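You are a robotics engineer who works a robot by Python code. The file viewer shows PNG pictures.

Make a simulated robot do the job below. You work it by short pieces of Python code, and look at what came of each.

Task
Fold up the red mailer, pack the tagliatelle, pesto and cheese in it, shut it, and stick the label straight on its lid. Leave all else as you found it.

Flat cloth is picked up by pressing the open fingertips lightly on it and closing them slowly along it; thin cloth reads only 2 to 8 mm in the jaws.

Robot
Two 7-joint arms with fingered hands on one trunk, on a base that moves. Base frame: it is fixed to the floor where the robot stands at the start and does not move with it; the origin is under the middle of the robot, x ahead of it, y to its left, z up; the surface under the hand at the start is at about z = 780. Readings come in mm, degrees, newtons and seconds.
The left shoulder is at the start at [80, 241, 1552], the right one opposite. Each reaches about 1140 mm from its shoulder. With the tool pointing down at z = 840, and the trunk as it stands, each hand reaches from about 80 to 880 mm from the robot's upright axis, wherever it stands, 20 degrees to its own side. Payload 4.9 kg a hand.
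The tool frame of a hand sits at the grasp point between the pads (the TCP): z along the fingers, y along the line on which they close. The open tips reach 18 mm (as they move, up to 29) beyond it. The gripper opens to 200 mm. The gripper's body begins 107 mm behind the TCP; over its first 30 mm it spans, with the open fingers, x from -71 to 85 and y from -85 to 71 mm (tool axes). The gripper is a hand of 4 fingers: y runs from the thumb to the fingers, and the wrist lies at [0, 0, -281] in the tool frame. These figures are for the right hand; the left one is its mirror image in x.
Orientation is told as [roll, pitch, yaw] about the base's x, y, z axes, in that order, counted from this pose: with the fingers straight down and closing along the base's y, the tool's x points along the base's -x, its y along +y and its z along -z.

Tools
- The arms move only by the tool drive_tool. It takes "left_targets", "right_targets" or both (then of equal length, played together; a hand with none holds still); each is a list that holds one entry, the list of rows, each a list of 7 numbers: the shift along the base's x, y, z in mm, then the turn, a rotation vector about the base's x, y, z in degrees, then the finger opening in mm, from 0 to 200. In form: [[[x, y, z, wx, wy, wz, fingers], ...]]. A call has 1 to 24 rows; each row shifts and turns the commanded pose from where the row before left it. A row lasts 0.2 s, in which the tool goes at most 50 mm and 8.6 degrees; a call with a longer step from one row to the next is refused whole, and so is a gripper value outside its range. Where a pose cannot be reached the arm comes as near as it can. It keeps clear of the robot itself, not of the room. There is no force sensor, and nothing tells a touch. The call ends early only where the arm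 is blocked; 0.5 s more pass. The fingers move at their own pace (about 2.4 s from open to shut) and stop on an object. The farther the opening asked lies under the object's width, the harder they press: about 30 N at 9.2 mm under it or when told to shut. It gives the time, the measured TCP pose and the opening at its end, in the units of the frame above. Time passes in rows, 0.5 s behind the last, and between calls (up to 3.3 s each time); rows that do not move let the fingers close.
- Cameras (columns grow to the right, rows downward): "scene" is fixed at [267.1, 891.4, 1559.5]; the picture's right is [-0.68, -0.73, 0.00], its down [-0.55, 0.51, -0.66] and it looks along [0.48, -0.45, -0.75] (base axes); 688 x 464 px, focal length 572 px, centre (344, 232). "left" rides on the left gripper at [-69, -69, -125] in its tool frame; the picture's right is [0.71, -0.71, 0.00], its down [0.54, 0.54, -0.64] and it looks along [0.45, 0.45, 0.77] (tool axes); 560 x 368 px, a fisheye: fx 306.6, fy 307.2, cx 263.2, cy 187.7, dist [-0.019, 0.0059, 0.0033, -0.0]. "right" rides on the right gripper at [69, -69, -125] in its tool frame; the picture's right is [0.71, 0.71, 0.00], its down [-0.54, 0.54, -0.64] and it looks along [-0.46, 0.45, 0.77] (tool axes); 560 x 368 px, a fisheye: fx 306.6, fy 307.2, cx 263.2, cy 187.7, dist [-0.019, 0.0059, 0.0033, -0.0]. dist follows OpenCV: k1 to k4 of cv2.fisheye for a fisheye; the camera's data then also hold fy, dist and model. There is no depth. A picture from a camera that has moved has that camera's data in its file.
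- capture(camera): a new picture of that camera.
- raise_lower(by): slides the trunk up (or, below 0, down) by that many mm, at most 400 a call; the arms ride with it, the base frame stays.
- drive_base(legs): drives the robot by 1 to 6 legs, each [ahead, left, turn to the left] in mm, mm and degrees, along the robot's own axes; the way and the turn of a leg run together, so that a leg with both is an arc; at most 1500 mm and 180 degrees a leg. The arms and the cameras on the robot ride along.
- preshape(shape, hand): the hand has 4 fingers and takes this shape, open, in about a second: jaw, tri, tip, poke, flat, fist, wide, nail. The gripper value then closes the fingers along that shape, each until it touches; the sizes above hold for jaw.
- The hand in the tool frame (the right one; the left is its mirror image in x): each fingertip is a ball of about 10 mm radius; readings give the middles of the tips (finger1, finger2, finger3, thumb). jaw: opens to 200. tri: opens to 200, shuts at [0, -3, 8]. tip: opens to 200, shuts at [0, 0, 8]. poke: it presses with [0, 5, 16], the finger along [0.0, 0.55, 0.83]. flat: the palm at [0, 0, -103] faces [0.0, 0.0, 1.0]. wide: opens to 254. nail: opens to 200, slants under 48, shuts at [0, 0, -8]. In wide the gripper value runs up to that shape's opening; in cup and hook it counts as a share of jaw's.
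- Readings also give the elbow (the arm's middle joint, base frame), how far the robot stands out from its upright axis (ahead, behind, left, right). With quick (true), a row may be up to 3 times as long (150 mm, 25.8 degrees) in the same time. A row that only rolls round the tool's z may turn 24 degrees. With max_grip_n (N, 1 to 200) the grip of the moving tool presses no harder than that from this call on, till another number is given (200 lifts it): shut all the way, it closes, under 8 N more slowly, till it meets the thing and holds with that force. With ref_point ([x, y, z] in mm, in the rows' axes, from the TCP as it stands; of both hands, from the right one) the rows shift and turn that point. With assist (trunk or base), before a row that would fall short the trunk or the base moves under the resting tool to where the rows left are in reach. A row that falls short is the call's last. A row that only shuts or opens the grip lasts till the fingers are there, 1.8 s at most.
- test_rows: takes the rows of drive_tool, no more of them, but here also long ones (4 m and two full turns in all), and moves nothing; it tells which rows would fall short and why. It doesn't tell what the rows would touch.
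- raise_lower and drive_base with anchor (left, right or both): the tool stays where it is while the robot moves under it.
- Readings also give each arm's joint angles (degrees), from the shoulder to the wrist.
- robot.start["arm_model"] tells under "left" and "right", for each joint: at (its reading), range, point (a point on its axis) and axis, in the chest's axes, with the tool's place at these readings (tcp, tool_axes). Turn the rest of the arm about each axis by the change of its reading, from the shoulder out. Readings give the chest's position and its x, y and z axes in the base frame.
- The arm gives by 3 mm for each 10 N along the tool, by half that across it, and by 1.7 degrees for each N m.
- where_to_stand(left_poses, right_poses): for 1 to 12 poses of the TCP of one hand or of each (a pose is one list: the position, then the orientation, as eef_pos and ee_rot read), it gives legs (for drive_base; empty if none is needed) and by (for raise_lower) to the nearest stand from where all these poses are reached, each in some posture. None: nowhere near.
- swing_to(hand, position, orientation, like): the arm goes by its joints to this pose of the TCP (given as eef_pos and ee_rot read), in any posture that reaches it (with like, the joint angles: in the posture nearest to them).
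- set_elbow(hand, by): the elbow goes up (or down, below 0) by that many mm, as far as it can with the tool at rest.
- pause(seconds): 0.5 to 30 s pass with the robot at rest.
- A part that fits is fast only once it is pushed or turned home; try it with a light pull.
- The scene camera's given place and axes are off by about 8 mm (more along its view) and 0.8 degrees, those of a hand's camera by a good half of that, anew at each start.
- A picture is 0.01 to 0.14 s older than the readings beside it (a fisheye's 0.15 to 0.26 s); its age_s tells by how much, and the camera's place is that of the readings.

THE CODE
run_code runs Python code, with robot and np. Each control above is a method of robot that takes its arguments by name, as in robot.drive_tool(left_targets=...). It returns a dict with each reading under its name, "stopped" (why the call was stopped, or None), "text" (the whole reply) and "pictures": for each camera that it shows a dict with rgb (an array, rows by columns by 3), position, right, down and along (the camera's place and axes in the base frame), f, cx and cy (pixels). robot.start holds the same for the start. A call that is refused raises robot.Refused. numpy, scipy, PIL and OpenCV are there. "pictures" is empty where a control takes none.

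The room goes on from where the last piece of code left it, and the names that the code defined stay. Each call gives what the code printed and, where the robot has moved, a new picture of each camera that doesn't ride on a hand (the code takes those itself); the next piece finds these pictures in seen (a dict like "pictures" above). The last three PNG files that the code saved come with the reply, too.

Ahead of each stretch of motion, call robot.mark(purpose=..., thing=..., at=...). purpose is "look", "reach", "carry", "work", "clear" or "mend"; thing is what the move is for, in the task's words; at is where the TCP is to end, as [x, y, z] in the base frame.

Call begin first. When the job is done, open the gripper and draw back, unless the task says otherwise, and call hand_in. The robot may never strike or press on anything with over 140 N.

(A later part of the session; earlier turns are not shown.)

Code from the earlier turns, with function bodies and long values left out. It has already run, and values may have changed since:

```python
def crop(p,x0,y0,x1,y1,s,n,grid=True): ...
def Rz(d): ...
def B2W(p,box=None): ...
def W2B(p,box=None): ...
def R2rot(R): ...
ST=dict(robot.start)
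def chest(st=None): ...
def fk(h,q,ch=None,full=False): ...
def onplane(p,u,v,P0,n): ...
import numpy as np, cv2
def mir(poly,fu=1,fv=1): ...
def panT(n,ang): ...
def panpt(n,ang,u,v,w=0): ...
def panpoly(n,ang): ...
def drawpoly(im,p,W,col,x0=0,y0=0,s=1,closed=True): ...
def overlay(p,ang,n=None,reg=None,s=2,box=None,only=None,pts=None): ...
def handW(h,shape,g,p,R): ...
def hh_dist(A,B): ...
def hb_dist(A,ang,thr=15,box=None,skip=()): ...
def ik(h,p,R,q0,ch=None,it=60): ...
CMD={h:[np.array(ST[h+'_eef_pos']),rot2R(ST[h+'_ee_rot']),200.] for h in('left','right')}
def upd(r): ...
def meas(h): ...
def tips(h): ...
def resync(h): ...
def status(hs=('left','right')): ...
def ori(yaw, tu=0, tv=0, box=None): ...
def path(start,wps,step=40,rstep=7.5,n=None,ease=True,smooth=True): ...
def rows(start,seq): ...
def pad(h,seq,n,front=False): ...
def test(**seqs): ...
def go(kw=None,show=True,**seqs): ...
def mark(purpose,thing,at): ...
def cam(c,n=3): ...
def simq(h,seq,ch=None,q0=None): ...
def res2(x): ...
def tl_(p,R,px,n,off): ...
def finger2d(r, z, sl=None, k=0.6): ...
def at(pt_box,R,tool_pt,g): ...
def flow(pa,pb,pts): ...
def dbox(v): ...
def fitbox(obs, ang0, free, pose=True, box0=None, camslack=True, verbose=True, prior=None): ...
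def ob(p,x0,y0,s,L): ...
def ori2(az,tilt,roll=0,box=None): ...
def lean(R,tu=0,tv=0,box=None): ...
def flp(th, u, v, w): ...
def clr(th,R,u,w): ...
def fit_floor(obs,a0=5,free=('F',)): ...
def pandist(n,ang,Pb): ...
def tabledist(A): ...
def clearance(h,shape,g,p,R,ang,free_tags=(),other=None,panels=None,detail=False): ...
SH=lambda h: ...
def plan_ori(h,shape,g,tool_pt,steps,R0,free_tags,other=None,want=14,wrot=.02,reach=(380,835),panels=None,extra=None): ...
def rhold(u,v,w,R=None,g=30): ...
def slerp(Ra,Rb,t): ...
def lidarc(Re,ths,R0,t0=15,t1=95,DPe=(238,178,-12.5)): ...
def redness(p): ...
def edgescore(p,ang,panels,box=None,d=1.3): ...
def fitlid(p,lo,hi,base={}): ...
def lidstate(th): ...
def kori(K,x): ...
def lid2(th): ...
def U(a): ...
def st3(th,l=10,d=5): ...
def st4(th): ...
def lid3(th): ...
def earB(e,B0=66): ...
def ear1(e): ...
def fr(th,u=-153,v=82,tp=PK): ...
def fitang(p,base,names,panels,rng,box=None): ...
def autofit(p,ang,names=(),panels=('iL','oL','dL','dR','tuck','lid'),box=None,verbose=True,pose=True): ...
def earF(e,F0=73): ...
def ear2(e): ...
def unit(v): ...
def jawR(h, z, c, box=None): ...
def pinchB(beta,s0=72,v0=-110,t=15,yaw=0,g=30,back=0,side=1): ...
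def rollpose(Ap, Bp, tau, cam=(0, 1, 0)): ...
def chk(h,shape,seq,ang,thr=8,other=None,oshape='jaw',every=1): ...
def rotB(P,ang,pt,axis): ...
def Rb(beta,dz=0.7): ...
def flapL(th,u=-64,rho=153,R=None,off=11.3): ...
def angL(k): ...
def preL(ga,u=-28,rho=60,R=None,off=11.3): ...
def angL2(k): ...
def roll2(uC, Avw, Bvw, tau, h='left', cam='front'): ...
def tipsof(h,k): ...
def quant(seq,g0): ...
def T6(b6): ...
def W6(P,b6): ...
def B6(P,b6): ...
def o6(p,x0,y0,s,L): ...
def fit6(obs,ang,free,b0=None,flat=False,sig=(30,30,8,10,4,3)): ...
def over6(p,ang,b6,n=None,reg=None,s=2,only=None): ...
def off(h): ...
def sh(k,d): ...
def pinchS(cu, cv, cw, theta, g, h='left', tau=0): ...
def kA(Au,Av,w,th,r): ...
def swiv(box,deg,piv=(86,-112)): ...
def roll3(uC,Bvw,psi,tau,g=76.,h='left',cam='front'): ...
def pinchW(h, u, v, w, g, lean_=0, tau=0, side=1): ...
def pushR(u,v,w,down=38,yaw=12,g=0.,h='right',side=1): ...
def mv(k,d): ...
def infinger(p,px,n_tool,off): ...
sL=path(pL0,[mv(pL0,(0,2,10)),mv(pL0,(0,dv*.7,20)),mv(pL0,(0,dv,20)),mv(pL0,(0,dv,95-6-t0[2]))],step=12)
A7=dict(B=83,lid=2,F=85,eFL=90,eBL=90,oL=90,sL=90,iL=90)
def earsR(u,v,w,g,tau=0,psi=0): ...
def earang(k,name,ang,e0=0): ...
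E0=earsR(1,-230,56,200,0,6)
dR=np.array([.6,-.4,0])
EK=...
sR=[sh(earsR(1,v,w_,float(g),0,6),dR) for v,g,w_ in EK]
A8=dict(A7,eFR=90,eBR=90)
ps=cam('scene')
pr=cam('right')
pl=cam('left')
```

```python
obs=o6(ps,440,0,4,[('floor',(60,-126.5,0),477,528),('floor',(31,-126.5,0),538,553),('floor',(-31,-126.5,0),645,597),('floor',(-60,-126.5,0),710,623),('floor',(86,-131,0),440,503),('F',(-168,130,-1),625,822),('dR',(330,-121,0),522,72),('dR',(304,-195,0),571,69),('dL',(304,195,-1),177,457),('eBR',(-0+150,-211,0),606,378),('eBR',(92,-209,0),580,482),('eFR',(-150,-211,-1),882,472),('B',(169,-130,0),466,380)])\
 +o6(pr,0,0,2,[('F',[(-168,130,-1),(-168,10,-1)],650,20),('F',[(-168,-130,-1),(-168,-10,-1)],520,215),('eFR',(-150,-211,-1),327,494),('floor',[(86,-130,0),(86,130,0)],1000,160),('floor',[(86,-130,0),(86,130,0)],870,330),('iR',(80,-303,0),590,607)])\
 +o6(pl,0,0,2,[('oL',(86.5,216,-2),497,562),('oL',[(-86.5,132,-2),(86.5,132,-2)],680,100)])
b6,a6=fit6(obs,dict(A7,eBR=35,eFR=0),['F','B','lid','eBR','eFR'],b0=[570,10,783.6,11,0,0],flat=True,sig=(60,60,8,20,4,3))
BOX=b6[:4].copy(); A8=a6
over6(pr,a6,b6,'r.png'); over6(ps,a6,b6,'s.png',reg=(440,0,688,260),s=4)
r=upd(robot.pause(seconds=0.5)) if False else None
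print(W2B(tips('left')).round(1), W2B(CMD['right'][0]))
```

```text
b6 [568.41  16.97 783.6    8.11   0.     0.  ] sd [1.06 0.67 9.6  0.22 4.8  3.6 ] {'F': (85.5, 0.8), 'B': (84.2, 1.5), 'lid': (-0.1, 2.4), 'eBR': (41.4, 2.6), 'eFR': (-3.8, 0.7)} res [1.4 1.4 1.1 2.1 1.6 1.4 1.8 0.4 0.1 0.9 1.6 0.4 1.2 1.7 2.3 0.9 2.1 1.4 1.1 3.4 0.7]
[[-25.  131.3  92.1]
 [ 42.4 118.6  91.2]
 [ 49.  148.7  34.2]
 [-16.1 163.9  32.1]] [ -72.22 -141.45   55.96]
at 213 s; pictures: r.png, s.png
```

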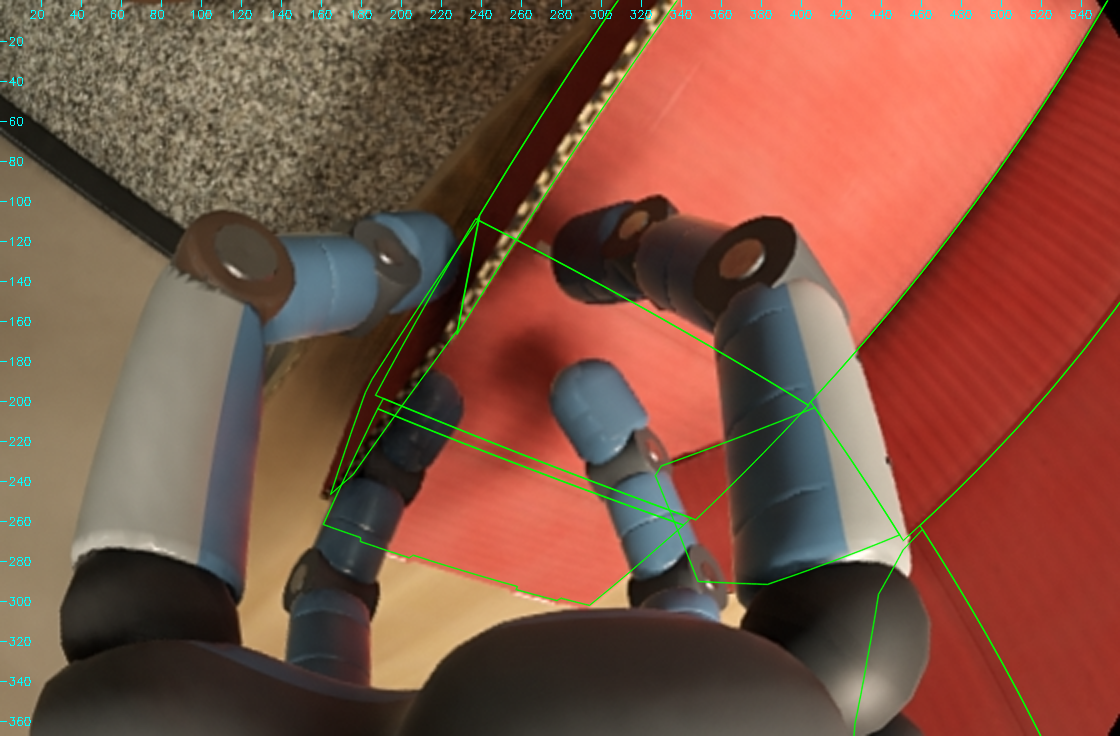

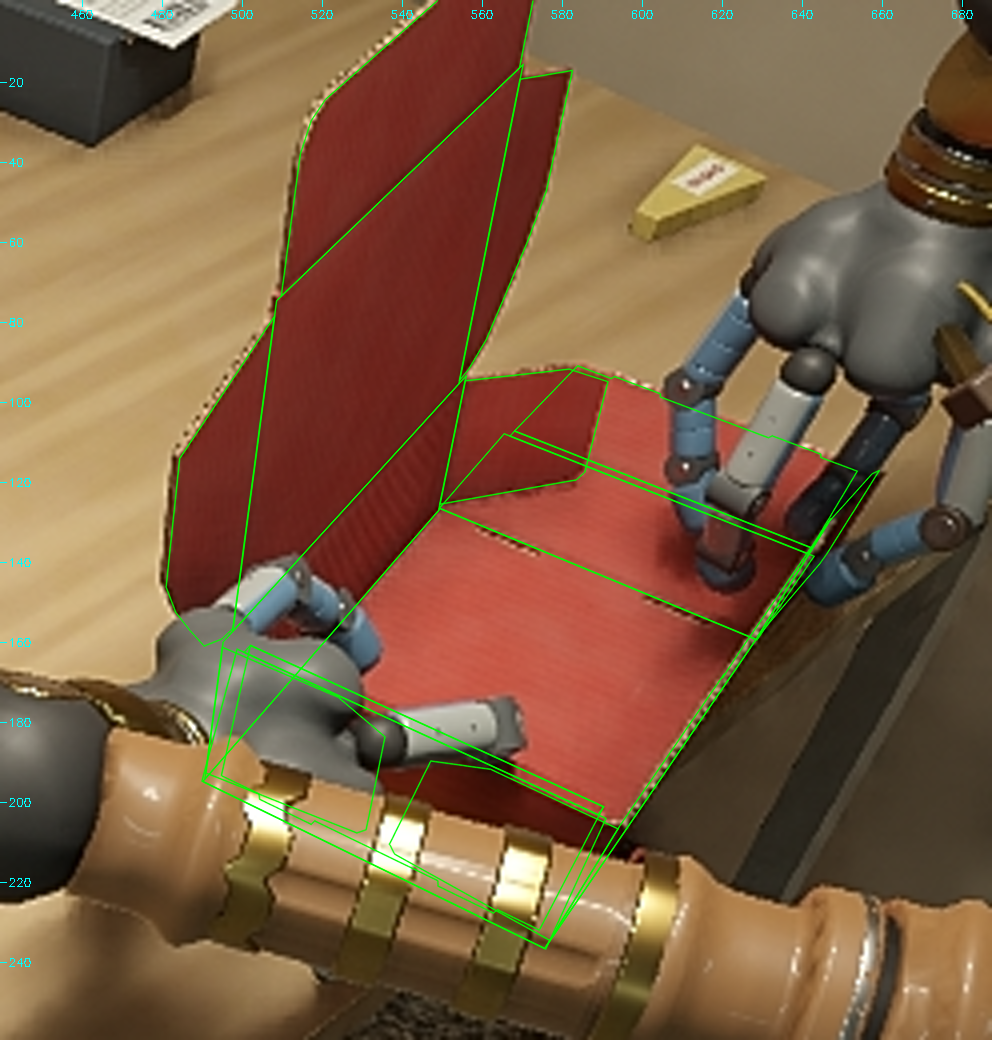

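```python
def inL(u,v,w,g,box=None):
    R=jawR('left',(0,0,-1),(0,1,0),box); return [B2W((u,v,w),box)-R@np.array([0,0,8.]),R,g]
dL=np.array([1.5,1.0,0.])
RL0_=CMD['left'][1]; H0=inL(0,36,105,150.)
wl=[mv(CMD['left'],(0,3,22)),[B2W((4,128,122)),slerp(RL0_,H0[1],.3),100.],[B2W((0,75,128)),slerp(RL0_,H0[1],.75),130.],H0,inL(0,37,50,160.),inL(0,38,14,164.)]
wl[3:]=[sh(k,dL) for k in wl[3:]]
sL=quant(path(CMD['left'],wl,step=30,rstep=8),76.)
chk('left','jaw',sL,A8,thr=10,other=[[*meas('right'),44.]]); print(simq('left',sL)[::3].round())
k=inL(0,38,10.5,194.); HLh=handW('left','jaw',194,k[0],k[1]); print(hb_dist(HLh,A8,4))
def earsR2(tu,tv,w,yaw,g=90.,psi=9):
    # thumb tip at (tu,tv)
    k=earsR(0,0,w,g,0,psi); R=Rz(yaw)@k[1]; r=g/2+10
    return [B2W((tu,tv,w))-R@np.array([0,-r,8.]),R,g]
ER=[earsR2(-106,-165,55,-5),earsR2(-102,-182,55,-14),earsR2(-85,-186,55,-24),earsR2(-66,-182,56,-26),earsR2(-57,-174,57,-20),earsR2(-55,-168,58,-8),earsR2(-55,-158,60,0),earsR2(-55,-142,62,0),earsR2(-55,-130,62,0),earsR2(-55,-122,62,0),earsR2(-55,-118,62,0),earsR2(-55,-115,62,0)]
eb,ef=41,0
for k in ER:
    e1,tb=earang(k,'eBR',A8,max(eb,41)); eb=max(e1,41); ef,tf=earang(k,'eFR',A8,ef); Hh=handW('right','jaw',k[2],k[0],k[1]); o=Hh[np.isin(Hh[:,4]//10,(0,2,5))]
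    print(tipsof('right',k)[:,:2].round().tolist(),e1,tb,ef,tf,hb_dist(o,dict(A8,eBR=eb,eFR=ef),10),{n:x for n,x in hb_dist(Hh,dict(A8,eBR=eb,eFR=ef),8).items() if n[0]!='e'},hh_dist(Hh,HLh))
```

```text
0 [  9. 147.  77.] 76 {'eBL': (6.2, 27), 'oL': (4.2, 27), 'sL': (5.5, 7), 'iL': (8.1, 7)} tab 34 31 (197.4, 7, 0)
1 [  8. 146.  95.] 81 {'eBL': (4.4, 27), 'oL': (2.4, 27)} tab 52 31 (194.5, 17, 0)
2 [  7. 141. 109.] 88 {'eBL': (-2.5, 27), 'dL': (3.9, 50), 'oL': (-4.5, 27), 'sL': (-0.4, 27), 'iL': (3.9, 27)} tab 62 37 (183.4, 17, 0)
3 [  5. 134. 118.] 94 {'eBL': (-2.9, 27), 'dL': (-9.0, 20), 'oL': (-5.3, 27), 'sL': (-7.4, 27), 'iL': (-3.9, 27)} tab 70 37 (170.8, 17, 0)
4 [  4. 127. 122.] 101 {'lid': (9.9, 21), 'eBL': (7.8, 27), 'dL': (-10.8, 20), 'oL': (6.8, 22), 'sL': (1.1, 27), 'iL': (1.6, 27)} tab 74 37 (157.6, 17, 0)
5 [  3. 119. 124.] 106 {'lid': (-0.8, 21), 'dL': (-11.6, 20)} tab 76 37 (143.6, 17, 0)
6 [  2. 110. 126.] 112 {'lid': (-10.8, 20), 'dL': (-8.8, 20)} tab 79 37 (128.8, 17, 0)
7 [  2. 100. 127.] 117 {'lid': (-8.4, 20), 'dL': (3.4, 50)} tab 82 37 (113.5, 17, 0)
8 [  1.  89. 128.] 123 {'lid': (-4.0, 20), 'dL': (8.5, 50), 'oL': (8.0, 37), 'sL': (8.5, 37)} tab 87 37 (98.9, 17, 0)
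9 [  0.  78. 128.] 128 {'lid': (1.7, 20), 'oL': (5.3, 37), 'sL': (4.9, 37)} tab 91 37 (84.0, 17, 0)
10 [ -1.  64. 127.] 135 {'lid': (9.0, 20), 'oL': (9.0, 37), 'sL': (7.0, 37), 'iL': (8.3, 37)} tab 96 37 (67.5, 17, 0)
11 [ -1.  47. 123.] 141 {} tab 98 37 (47.8, 17, 0)
12 [ -2.  36. 115.] 148 {} tab 98 37 (36.6, 12, 0)
13 [-2. 35. 98.] 154 {} tab 82 17 (32.4, 11, 0)
14 [-2. 36. 63.] 159 {'iL': (8.7, 31)} tab 47 17 (33.2, 11, 0)
15 [-2. 37. 34.] 163 {'F': (9.3, 11), 'iL': (7.5, 31)} tab 18 17 (36.6, 10, 0)
16 [-2. 37. 22.] 163 {'floor': (4.0, 7), 'F': (8.4, 11), 'iL': (7.2, 31)} tab 6 17 (40.2, 10, 1)
[[  -6.   10.   29.   83.   53. -115.  -59.    0.]
 [  34.   13.  -27.   92.   55. -115.  -60.    0.]
 [  39.   17.  -45.   98.   48. -115.  -67.    0.]
 [  37.   20.  -56.  103.   38. -115.  -75.    0.]
 [  32.   24.  -67.  104.   25. -112.  -82.    0.]
 [  35.   20.  -72.   97.   20. -103.  -87.    0.]]
{'floor': (0.5, 7), 'F': (1.1, 17), 'B': (1.3, 27), 'iL': (-0.1, 7)}
[[-46.0, -116.0], [4.0, -175.0], [-56.0, -224.0], [-106.0, -165.0]] 62.0 12 0 0 {} {} (57.6, 1, 10)
[[-35.0, -143.0], [5.0, -209.0], [-62.0, -248.0], [-102.0, -182.0]] 0 0 1.0 37 {} {} (83.9, 0, 50)
[[-13.0, -159.0], [15.0, -231.0], [-57.0, -258.0], [-85.0, -186.0]] 0 0 19.0 37 {} {} (96.8, 0, 50)
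[[7.0, -157.0], [33.0, -230.0], [-40.0, -255.0], [-66.0, -182.0]] 0 0 38.0 37 {} {} (96.2, 0, 50)
[[13.0, -142.0], [46.0, -212.0], [-24.0, -244.0], [-57.0, -174.0]] 0 0 51.0 37 {} {} (80.8, 0, 50)
[[7.0, -122.0], [54.0, -183.0], [-8.0, -229.0], [-55.0, -168.0]] 47.0 17 57.0 37 {} {} (59.0, 0, 50)
[[0.0, -104.0], [55.0, -158.0], [0.0, -212.0], [-55.0, -158.0]] 69.0 17 68.0 37 {} {'dR': (5.4, 10)} (40.1, 0, 50)
[[0.0, -88.0], [55.0, -142.0], [0.0, -196.0], [-55.0, -142.0]] 91.0 17 91.0 37 {} {'dR': (5.6, 10)} (24.0, 0, 50)
[[0.0, -76.0], [55.0, -130.0], [0.0, -184.0], [-55.0, -130.0]] 115.0 11 117.0 31 {} {'dR': (5.6, 10)} (12.3, 0, 50)
[[0.0, -68.0], [55.0, -122.0], [0.0, -176.0], [-55.0, -122.0]] 135.0 11 139.0 31 {} {'dR': (5.6, 10)} (4.6, 0, 50)
[[0.0, -64.0], [55.0, -118.0], [0.0, -172.0], [-55.0, -118.0]] 143.0 11 147.0 31 {} {'lid': (6.8, 10), 'dR': (5.6, 10)} (0.8, 0, 50)
[[0.0, -61.0], [55.0, -115.0], [0.0, -169.0], [-55.0, -115.0]] 147.0 11 151.0 31 {} {'lid': (6.0, 10), 'dR': (5.6, 10)} (-2.0, 0, 50)
at 213 s; pictures: none, as the robot has not moved
```

```python
def inL(u,v,w,g,box=None):
    R=jawR('left',(0,0,-1),(-1,0,0),box); return [B2W((u,v,w),box)-R@np.array([0,0,8.]),R,g]
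H0=inL(-2,38,100,140.); Hm=lean(H0[1],8,0)
wl=[mv(CMD['left'],(-6,10,24)),[B2W((-14,152,128)),slerp(RL0_,Hm,.3),76.],[B2W((-14,100,140)),slerp(RL0_,Hm,.7),90.],[B2W((-6,48,125)),Hm,125.],inL(0,38,60,160.),inL(0,38,14,166.)]
wl[4:]=[sh(k,dL) for k in wl[4:]]
sL=quant(path(CMD['left'],wl,step=32,rstep=8),76.)
chk('left','jaw',sL,A8,thr=10,other=[[*meas('right'),44.]]); print(simq('left',sL)[::3].round())
k=inL(0,38,10.5,194.); HLh=handW('left','jaw',194,k[0],k[1]); print(hb_dist(HLh,A8,4))
ER=[earsR2(-108,-160,54,-14,psi=10),earsR2(-102,-182,54,-18,psi=12),earsR2(-85,-186,55,-24,psi=14),earsR2(-66,-182,56,-26,psi=16),earsR2(-57,-174,57,-20,psi=18),earsR2(-55,-166,58,-8,psi=18)]+[earsR2(-55,v,62,0,psi=18) for v in (-156,-140,-128,-120,-116,-113)]
eb,ef=41,0
for k in ER:
    e1,tb=earang(k,'eBR',A8,max(eb,41)); eb=max(e1,41); ef,tf=earang(k,'eFR',A8,ef); Hh=handW('right','jaw',k[2],k[0],k[1]); o=Hh[np.isin(Hh[:,4]//10,(0,2,5))]
    print(tipsof('right',k).round().tolist(),e1,tb,ef,tf,hb_dist(o,dict(A8,eBR=eb,eFR=ef),10),{n:x for n,x in hb_dist(Hh,dict(A8,eBR=eb,eFR=ef),8).items() if n[0]!='e'},hh_dist(Hh,HLh))
test(left=sL);
```

```text
0 [  6. 152.  75.] 76 {'eFL': (9.5, 7), 'oL': (5.4, 7), 'sL': (4.5, 7), 'iL': (6.7, 17)} tab 32 31 (201.6, 7, 0)
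1 [ -2. 155.  98.] 76 {} tab 57 37 (201.6, 7, 0)
2 [-10. 154. 117.] 76 {} tab 78 37 (197.8, 7, 0)
3 [-14. 152. 128.] 76 {} tab 91 37 (187.1, 1, 51)
4 [-14. 142. 134.] 80 {} tab 98 37 (170.5, 1, 51)
5 [-15. 125. 138.] 84 {} tab 104 37 (147.9, 1, 51)
6 [-14. 106. 140.] 89 {} tab 109 37 (123.6, 1, 51)
7 [-13.  86. 139.] 99 {} tab 110 37 (94.8, 0, 51)
8 [ -9.  62. 133.] 113 {} tab 107 37 (65.2, 0, 51)
9 [ -6.  47. 124.] 127 {} tab 101 7 (50.6, 0, 51)
10 [-3. 40. 97.] 145 {} tab 77 7 (38.4, 1, 0)
11 [-2. 37. 64.] 161 {'sL': (8.9, 31), 'iL': (7.6, 31)} tab 48 7 (34.2, 1, 0)
12 [-2. 37. 34.] 164 {'F': (9.0, 1), 'iL': (6.8, 21)} tab 18 7 (36.8, 0, 0)
13 [-2. 37. 22.] 164 {'floor': (4.0, 7), 'F': (8.0, 1), 'iL': (6.8, 21)} tab 6 7 (40.2, 0, 1)
[[  -4.   10.   27.   83.   53. -115.  -59.    0.]
 [  -3.    3.   18.  108.   44. -114.  -43.    0.]
 [ -12.    2.    9.  118.   21. -112.  -29.    0.]
 [ -22.    7.   -1.  112.   -4. -112.  -16.    0.]
 [ -21.    9.   -0.   97.    0. -106.  -16.    0.]]
{'floor': (0.5, 7), 'F': (1.1, 7), 'B': (1.3, 17), 'iL': (-0.1, 37)}
[[-42.0, -121.0, 64.0], [-1.0, -187.0, 54.0], [-68.0, -226.0, 44.0], [-108.0, -160.0, 54.0]] 0 0 0 0 {} {} (65.1, 1, 0)
[[-33.0, -148.0, 65.0], [3.0, -216.0, 54.0], [-66.0, -250.0, 43.0], [-102.0, -182.0, 54.0]] 0 0 1.0 37 {} {} (91.4, 0, 50)
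[[-13.0, -160.0, 68.0], [15.0, -231.0, 55.0], [-56.0, -257.0, 42.0], [-85.0, -186.0, 55.0]] 0 0 19.0 37 {} {} (102.3, 0, 50)
[[7.0, -159.0, 71.0], [33.0, -230.0, 56.0], [-40.0, -254.0, 41.0], [-66.0, -182.0, 56.0]] 0 0 38.0 37 {} {} (103.5, 0, 50)
[[13.0, -144.0, 74.0], [46.0, -212.0, 57.0], [-23.0, -242.0, 40.0], [-57.0, -174.0, 57.0]] 0 0 51.0 37 {} {} (90.6, 0, 50)
[[7.0, -122.0, 75.0], [54.0, -181.0, 58.0], [-8.0, -225.0, 41.0], [-55.0, -166.0, 58.0]] 48.0 17 59.0 37 {} {} (67.9, 0, 50)
[[-0.0, -104.0, 79.0], [55.0, -156.0, 62.0], [-0.0, -208.0, 45.0], [-55.0, -156.0, 62.0]] 71.0 17 71.0 37 {} {'dR': (5.6, 10)} (49.2, 0, 50)
[[-0.0, -88.0, 79.0], [55.0, -140.0, 62.0], [-0.0, -192.0, 45.0], [-55.0, -140.0, 62.0]] 94.0 17 94.0 37 {} {'dR': (5.3, 10)} (33.2, 0, 50)
[[-0.0, -76.0, 79.0], [55.0, -128.0, 62.0], [-0.0, -180.0, 45.0], [-55.0, -128.0, 62.0]] 113.0 17 114.0 37 {} {'dR': (5.3, 10)} (21.2, 0, 50)
[[-0.0, -68.0, 79.0], [55.0, -120.0, 62.0], [0.0, -172.0, 45.0], [-55.0, -120.0, 62.0]] 133.0 11 137.0 31 {} {'dR': (5.3, 10)} (13.2, 0, 50)
[[-0.0, -64.0, 79.0], [55.0, -116.0, 62.0], [-0.0, -168.0, 45.0], [-55.0, -116.0, 62.0]] 141.0 11 145.0 31 {} {'dR': (5.3, 10)} (9.2, 0, 50)
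[[-0.0, -61.0, 79.0], [55.0, -113.0, 62.0], [0.0, -165.0, 45.0], [-55.0, -113.0, 62.0]] 146.0 11 150.0 31 {} {'dR': (5.3, 10)} (6.2, 0, 50)
every row is in reach
left fingertips at the last pose, as now bent (base frame): [[536.0, 16.0, 797.0], [602.0, 25.0, 797.0], [592.0, 92.0, 798.0], [525.0, 83.0, 797.0]]
at 213 s; pictures: scene
```

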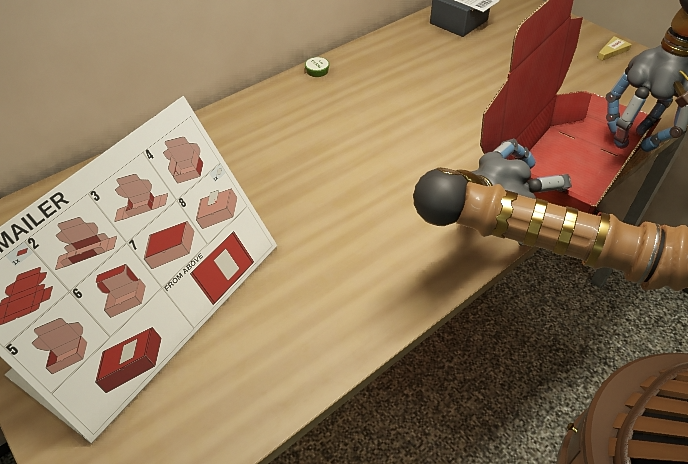

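```python
dR=np.array([0.,-1.5,-1.])
sR=path(CMD['right'],[sh(ER[0],dR)],n=5)
for k,g in zip(sR,(56,68,80,90,90)): k[2]=float(g)
l=sL[-1]; sL2=sL+[[l[0]-[0,0,1.5],l[1],182.],[l[0]-[0,0,2],l[1],195.],[l[0]-[0,0,6],l[1],195.],[l[0]-[0,0,9],l[1],195.]]
mark('mend','mailer, to hold it from inside',sL2[-1][0])
go(left=sL2,right=sR)
ps=cam('scene'); pr=cam('right'); pl=cam('left')
print(W2B(tips('left')).round(1),W2B(tips('right')).round(1))
overlay(pl,A8,'l.png'); overlay(pr,A8,'r.png'); overlay(ps,A8,'s.png',reg=(440,0,688,260),s=4);
```

```text
["left joints allow a turn about the tool's z of: [160.0, -190.0]", "right joints allow a turn about the tool's z of: [150.0, -210.0]"]
t 217.8 stopped None base [-1.0, -3.8, -0.0] chest [3.4, -0.7, 1461.9]
left p [563.4  52.1 798.9] box [-0.  35.5 15.3] err [ 1.9 -1.5  2.3] rerr [-0.1 -0.   0.2] g 193.4 
   q [-22.2, 8.3, 0.9, 95.3, -0.2, -103.4, -15.6] elbow [177.8, 203.7, 1024.6] 
   tips [[-107.0, 0.2, 7.5], [-0.6, 107.2, 8.0], [106.7, 0.1, 8.2], [0.0, -107.6, 7.5]]
right p [ 539.9 -162.8  845.2] box [ -53.6 -173.9   61.6] err [ 1.3 -0.6 -1.3] rerr [0.2 0.1 0.1] g 89.1 
   q [-105.5, -19.8, 86.4, 109.5, 29.5, -101.5, 33.7] elbow [159.5, -373.5, 1038.8] 
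   tips [[54.7, 0.8, 8.2], [0.0, 54.9, 7.9], [-54.6, -0.1, 8.2], [-0.3, -54.9, 7.4]]
[[-75.3 -40.6   8. ]
 [ 75.6 -40.5   7.5]
 [ 75.3 111.1   6.9]
 [-76.3 111.3   7.6]] [[ -39.5 -120.5   63.2]
 [   0.  -185.8   53.7]
 [ -66.3 -224.7   43.9]
 [-106.6 -159.8   54.4]]
at 218 s; pictures: scene, l.png, r.png, s.png
```

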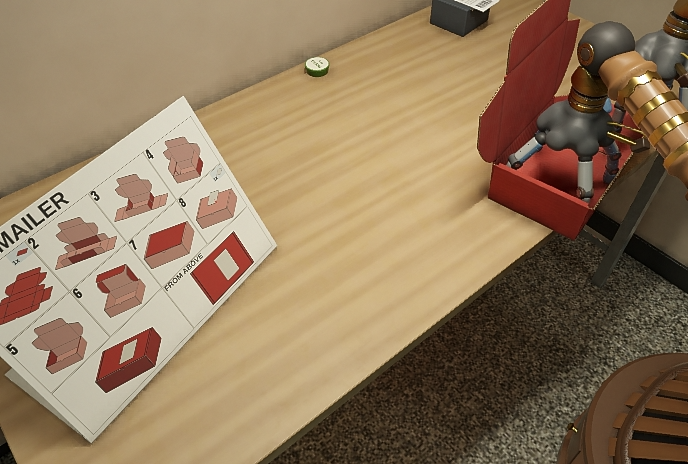

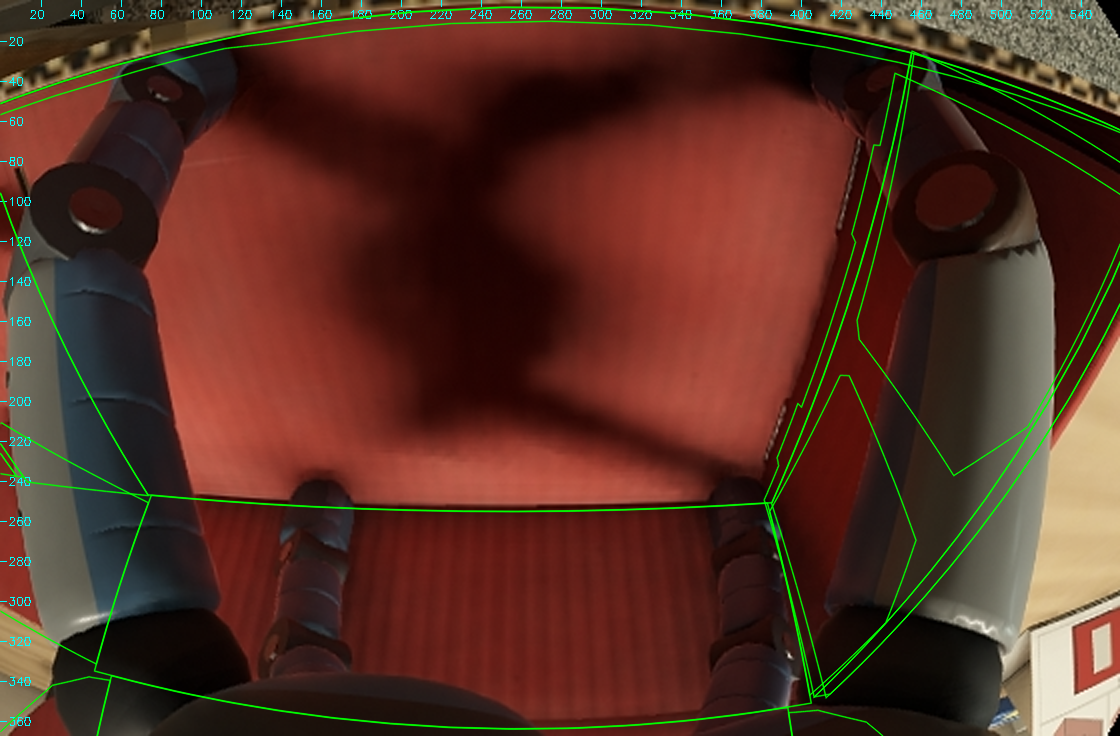

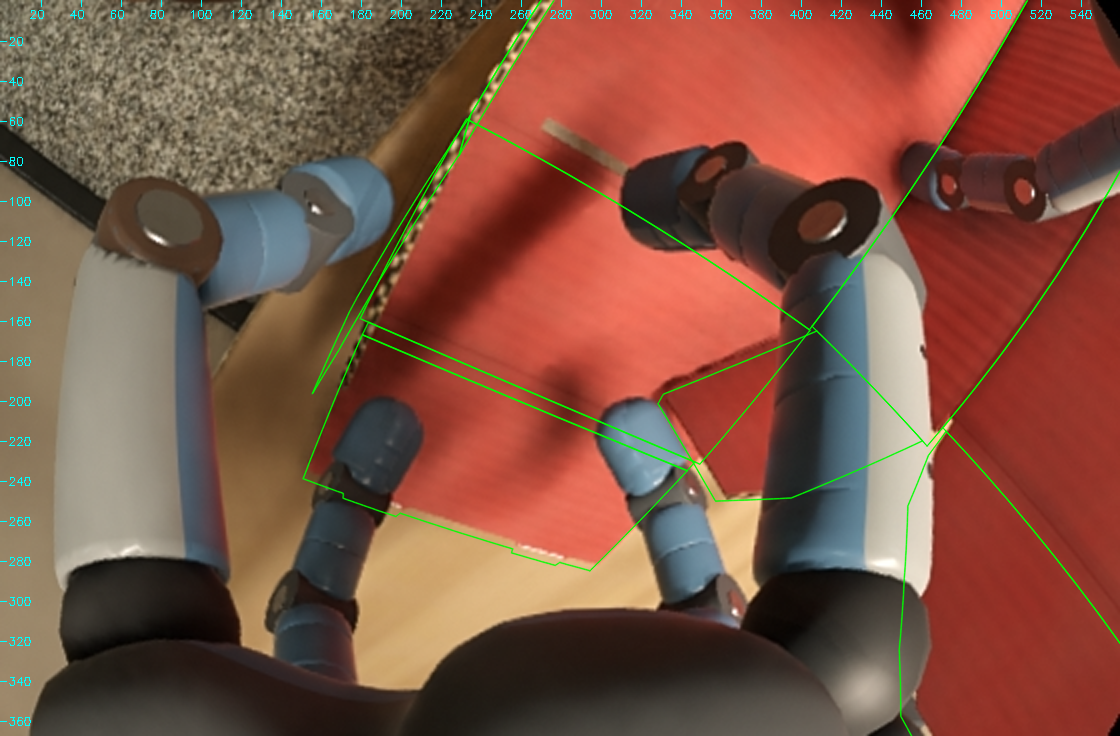

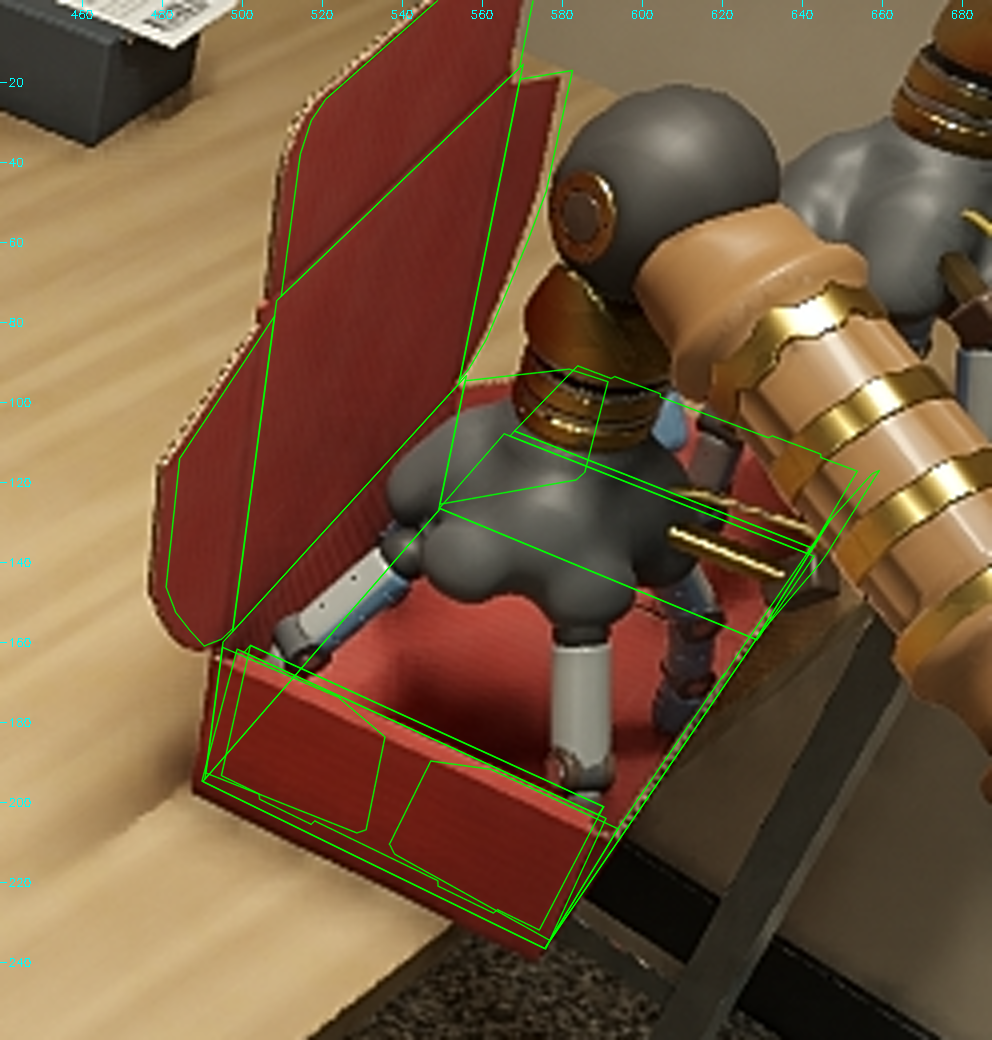

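```python
BOX[:3]=B2W((0,2.2,0)); dR=np.array([1.3,-.8,-1.3])
ER=[earsR2(-102,-181,54,-18,psi=12),earsR2(-85,-185,55,-24,psi=14),earsR2(-66,-182,56,-26,psi=16),earsR2(-57,-174,57,-20,psi=18),earsR2(-55,-166,58,-8,psi=18)]+[earsR2(-55,v,61,0,psi=18) for v in (-156,-140,-126,-118)]
sR=path(CMD['right'],[sh(k,dR) for k in ER],step=13,rstep=6); print(len(sR))
mark('work','right ears of the mailer',sR[-1][0])
go(right=sR,left=[mv(CMD['left'],(0,0,-2.5))])
ps=cam('scene'); pr=cam('right'); pl=cam('left')
print(W2B(tips('left')).round(1),W2B(tips('right')).round(1))
A9=dict(A8,eBR=138,eFR=138)
overlay(pl,A9,'l.png'); overlay(pr,A9,'r.png');
```

```text
14
['right hand out of reach, approached as far as the arm can: row 6 (row 6: joint 1 at its end (1 is at the shoulder); short by 7.0 mm and 2.0 degrees)', "left joints allow a turn about the tool's z of: [160.0, -190.0]", "right joints allow a turn about the tool's z of: [130.0, -210.0]"]
t 219.5 stopped None base [-1.0, -3.8, -0.0] chest [2.9, -1.6, 1460.3]
left p [563.9  51.8 799.1] box [ 0.5 32.9 15.5] err [ 2.4 -1.8  5. ] rerr [-0.2 -0.1  0.3] g 194.7 
   q [-22.1, 8.4, 1.0, 95.2, -0.1, -103.3, -15.6] elbow [177.8, 203.7, 1024.6] 
   tips [[-107.4, 0.2, 7.9], [-0.4, 107.3, 8.9], [106.7, 0.1, 8.2], [0.0, -107.6, 7.5]]
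right p [ 578.5 -187.2  849.5] box [ -18.8 -205.7   65.9] err [ -5.3 -87.9  -4. ] rerr [ -1.8   0.2 -24.7] g 90.7 
   q [-106.3, -22.9, 91.0, 105.6, 36.6, -94.5, 40.3] elbow [169.3, -398.2, 1052.0] 
   tips [[54.7, 0.8, 8.2], [0.0, 54.9, 7.9], [-54.6, -0.1, 8.2], [-0.3, -54.9, 7.4]]
[[-75.  -43.6   7.8]
 [ 76.4 -42.9   7. ]
 [ 75.6 108.7   7.1]
 [-76.  108.6   7.6]] [[   4.8 -156.3   73.3]
 [  32.  -226.7   58.2]
 [ -39.9 -251.3   42.8]
 [ -68.  -181.2   58.8]]
at 220 s; pictures: scene, l.png, r.png
```

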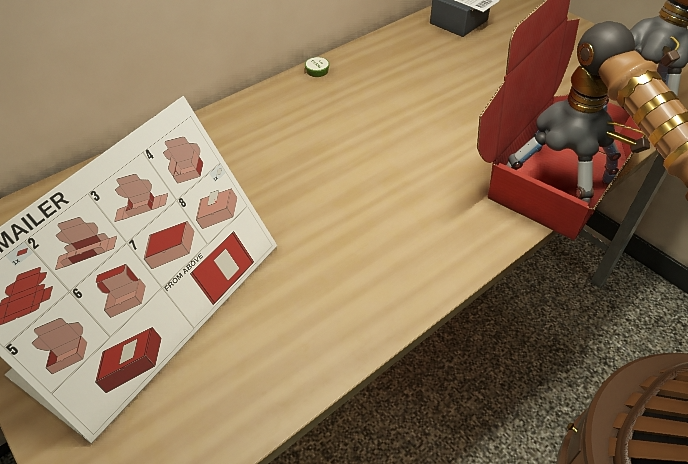

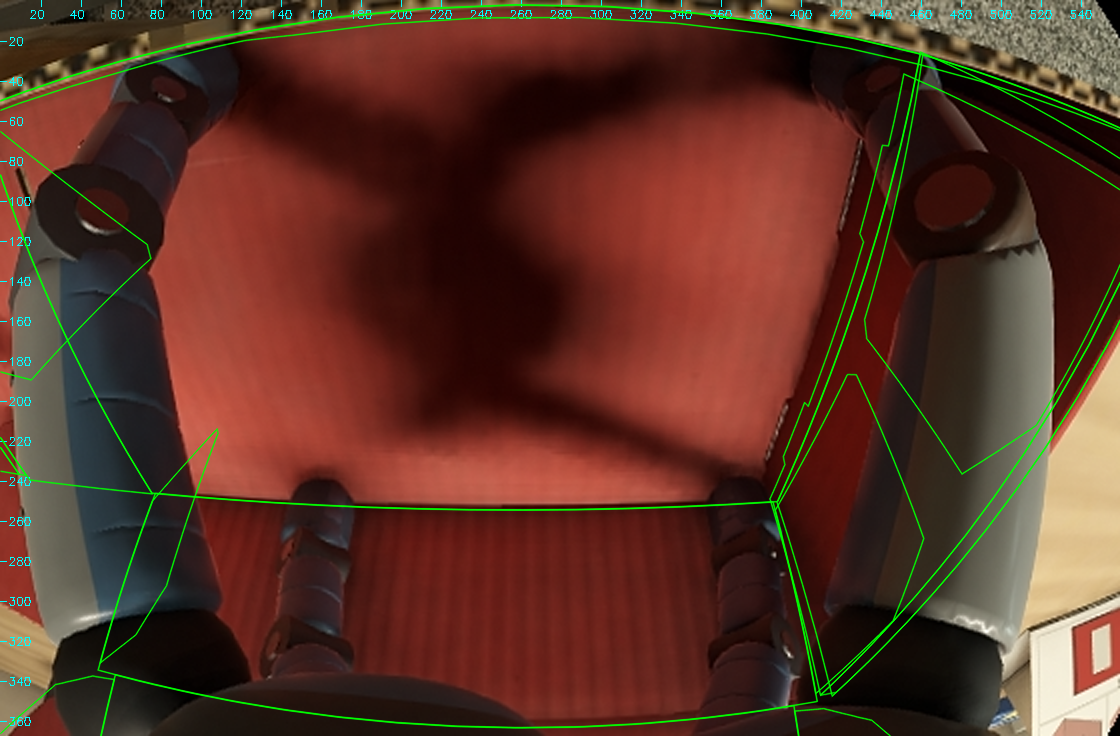

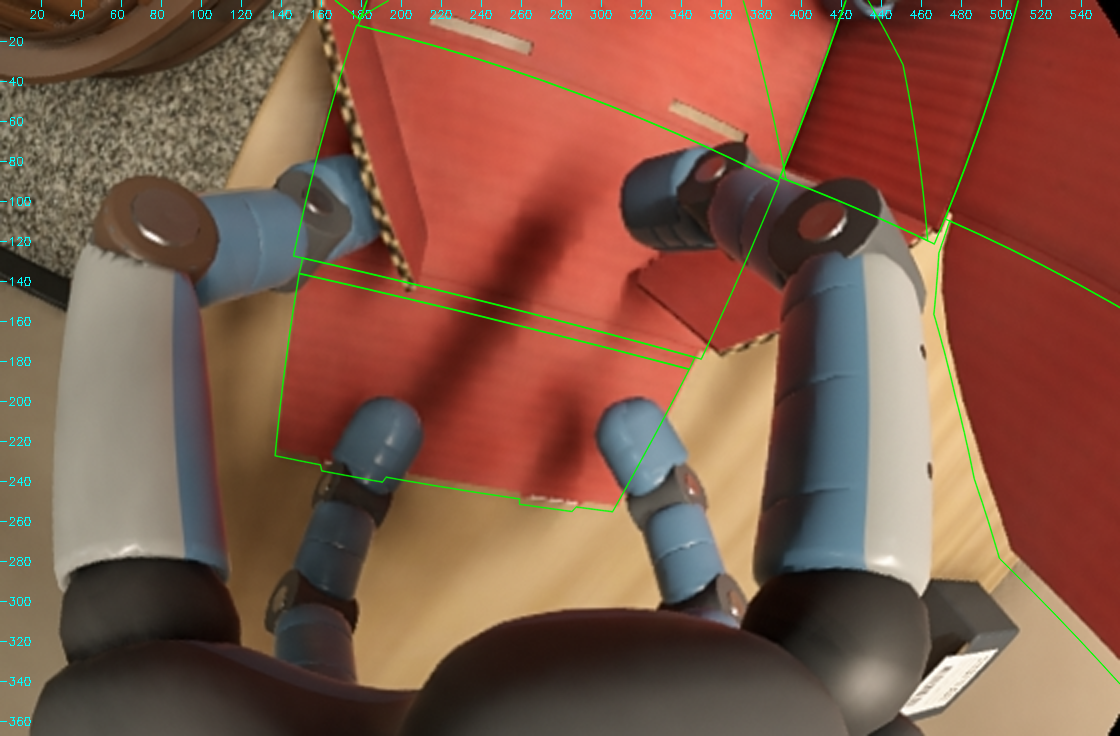

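```python
import inspect
from PIL import Image
ps=cam('scene'); pr=cam('right'); pl=cam('left')
Image.fromarray(ps['rgb']).resize((1376,928),Image.LANCZOS).save('s.png')
Image.fromarray(pr['rgb']).resize((1120,736),Image.LANCZOS).save('r.png')
Image.fromarray(pl['rgb']).resize((1120,736),Image.LANCZOS).save('l.png')
status()
print({k:v for k,v in ST.items() if k not in('pictures','text')} if isinstance(ST,dict) else ST)
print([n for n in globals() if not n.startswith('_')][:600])
```

```text
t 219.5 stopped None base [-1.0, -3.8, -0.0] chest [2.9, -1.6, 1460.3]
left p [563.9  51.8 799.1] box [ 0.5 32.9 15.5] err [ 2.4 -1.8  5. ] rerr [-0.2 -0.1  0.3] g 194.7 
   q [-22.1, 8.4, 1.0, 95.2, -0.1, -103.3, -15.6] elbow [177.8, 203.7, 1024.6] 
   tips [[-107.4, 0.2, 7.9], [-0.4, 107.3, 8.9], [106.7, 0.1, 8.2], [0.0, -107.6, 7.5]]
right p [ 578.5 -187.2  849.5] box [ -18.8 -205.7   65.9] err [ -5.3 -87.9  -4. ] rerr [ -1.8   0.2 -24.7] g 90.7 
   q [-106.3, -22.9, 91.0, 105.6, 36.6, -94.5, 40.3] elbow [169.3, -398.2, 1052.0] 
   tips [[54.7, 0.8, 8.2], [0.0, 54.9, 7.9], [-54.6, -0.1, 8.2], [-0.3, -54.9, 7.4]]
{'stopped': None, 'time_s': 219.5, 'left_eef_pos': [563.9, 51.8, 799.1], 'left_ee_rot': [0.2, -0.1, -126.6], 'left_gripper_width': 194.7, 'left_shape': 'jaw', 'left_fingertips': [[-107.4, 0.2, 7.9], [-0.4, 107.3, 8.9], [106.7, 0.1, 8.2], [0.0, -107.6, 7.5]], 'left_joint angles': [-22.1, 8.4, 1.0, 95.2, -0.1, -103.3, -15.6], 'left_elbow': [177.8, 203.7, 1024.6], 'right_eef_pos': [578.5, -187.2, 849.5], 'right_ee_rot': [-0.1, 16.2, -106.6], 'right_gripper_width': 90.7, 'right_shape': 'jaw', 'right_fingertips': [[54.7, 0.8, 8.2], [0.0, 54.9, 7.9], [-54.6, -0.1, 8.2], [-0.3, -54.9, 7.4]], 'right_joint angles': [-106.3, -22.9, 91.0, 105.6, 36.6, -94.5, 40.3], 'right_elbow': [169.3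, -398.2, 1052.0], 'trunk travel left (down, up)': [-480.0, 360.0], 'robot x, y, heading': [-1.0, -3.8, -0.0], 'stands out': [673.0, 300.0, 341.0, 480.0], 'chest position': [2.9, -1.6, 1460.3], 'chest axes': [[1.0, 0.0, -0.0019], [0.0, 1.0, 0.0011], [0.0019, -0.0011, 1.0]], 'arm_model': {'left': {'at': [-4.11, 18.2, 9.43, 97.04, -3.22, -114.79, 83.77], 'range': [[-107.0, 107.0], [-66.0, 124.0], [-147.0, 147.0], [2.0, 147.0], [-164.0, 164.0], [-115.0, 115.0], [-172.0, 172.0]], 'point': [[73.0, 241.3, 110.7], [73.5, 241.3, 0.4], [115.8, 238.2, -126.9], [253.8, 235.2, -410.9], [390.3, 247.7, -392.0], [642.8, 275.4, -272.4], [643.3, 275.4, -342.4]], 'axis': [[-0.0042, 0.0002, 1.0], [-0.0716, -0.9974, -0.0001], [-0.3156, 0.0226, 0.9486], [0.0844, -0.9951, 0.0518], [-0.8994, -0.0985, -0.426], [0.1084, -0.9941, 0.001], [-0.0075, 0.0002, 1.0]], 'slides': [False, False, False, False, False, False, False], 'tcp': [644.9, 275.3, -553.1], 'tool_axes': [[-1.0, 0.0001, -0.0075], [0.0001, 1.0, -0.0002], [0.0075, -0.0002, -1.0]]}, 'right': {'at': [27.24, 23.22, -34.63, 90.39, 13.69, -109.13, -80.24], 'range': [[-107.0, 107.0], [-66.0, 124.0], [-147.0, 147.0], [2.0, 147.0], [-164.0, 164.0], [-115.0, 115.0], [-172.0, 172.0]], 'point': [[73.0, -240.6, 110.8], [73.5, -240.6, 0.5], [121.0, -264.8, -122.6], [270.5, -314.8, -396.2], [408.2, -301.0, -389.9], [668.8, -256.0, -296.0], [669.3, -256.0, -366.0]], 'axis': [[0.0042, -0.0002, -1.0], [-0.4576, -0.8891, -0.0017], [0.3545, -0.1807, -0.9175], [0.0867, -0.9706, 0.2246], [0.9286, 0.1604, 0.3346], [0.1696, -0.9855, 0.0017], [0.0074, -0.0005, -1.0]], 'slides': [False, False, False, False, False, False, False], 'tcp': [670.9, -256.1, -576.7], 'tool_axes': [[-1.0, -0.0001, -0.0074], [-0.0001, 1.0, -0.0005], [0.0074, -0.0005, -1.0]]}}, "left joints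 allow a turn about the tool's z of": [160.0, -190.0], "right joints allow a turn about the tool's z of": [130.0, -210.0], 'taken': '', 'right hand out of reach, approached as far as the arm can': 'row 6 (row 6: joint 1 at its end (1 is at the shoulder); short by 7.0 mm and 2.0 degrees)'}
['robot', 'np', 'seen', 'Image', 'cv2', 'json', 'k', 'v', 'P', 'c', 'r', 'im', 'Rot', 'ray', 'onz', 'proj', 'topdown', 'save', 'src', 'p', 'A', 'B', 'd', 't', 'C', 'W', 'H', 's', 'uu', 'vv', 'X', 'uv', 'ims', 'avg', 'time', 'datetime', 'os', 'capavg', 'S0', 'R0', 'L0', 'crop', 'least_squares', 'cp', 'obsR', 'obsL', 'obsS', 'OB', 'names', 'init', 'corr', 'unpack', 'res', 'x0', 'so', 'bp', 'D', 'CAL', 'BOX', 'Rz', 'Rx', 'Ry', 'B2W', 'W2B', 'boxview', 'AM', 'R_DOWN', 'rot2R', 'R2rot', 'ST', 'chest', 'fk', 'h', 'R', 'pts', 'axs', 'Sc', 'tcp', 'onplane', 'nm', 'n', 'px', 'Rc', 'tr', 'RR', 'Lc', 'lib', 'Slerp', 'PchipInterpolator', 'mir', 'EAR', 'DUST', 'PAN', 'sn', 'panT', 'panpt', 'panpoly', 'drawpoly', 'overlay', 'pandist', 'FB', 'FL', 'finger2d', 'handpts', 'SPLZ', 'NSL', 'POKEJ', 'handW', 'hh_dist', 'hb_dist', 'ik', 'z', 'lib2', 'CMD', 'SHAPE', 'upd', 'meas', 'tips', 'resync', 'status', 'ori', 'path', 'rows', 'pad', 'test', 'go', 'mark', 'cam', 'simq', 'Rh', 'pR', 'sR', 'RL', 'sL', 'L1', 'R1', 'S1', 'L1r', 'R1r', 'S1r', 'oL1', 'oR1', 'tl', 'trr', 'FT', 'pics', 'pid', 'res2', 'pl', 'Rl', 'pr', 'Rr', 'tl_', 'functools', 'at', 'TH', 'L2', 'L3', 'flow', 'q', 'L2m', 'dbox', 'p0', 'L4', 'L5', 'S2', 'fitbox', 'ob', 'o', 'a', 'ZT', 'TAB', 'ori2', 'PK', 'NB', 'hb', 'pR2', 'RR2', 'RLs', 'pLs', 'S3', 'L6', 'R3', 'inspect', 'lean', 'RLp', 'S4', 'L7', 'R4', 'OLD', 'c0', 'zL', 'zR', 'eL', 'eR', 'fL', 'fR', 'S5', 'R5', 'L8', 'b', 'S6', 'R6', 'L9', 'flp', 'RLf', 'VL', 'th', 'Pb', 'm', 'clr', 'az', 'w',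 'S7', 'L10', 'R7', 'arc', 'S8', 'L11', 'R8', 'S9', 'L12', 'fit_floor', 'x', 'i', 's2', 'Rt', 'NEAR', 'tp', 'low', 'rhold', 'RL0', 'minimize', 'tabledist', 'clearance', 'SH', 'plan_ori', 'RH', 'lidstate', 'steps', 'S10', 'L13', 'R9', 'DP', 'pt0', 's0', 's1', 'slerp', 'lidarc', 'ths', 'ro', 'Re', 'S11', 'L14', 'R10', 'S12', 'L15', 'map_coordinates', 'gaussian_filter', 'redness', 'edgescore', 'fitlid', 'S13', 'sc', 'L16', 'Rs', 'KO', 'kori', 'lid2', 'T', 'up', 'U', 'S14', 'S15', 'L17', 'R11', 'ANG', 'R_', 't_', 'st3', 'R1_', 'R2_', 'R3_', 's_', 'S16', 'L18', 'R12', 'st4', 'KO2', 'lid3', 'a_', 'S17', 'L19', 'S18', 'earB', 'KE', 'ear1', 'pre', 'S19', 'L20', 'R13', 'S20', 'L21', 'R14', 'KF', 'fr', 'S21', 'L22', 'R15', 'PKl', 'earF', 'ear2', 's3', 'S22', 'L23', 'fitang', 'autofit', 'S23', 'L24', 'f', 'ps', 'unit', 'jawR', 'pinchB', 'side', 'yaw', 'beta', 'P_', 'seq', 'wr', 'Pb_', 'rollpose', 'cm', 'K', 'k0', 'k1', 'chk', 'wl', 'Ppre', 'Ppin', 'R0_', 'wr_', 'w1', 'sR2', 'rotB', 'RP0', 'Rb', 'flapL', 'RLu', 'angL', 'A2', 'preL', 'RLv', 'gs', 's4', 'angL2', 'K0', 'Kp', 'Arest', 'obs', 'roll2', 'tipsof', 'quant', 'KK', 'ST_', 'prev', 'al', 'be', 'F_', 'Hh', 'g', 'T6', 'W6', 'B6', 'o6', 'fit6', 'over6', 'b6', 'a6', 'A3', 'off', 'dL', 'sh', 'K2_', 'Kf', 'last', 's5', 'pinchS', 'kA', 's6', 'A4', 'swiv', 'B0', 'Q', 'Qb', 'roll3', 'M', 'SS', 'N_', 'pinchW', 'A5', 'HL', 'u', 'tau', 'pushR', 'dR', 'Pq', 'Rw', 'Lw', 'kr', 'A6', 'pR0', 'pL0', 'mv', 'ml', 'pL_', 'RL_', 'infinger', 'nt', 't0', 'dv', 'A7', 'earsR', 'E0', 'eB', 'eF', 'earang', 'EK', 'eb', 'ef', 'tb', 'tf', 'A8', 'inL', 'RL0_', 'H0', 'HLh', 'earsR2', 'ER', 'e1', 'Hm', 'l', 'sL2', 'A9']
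at 220 s; pictures: s.png, r.png, l.png
```

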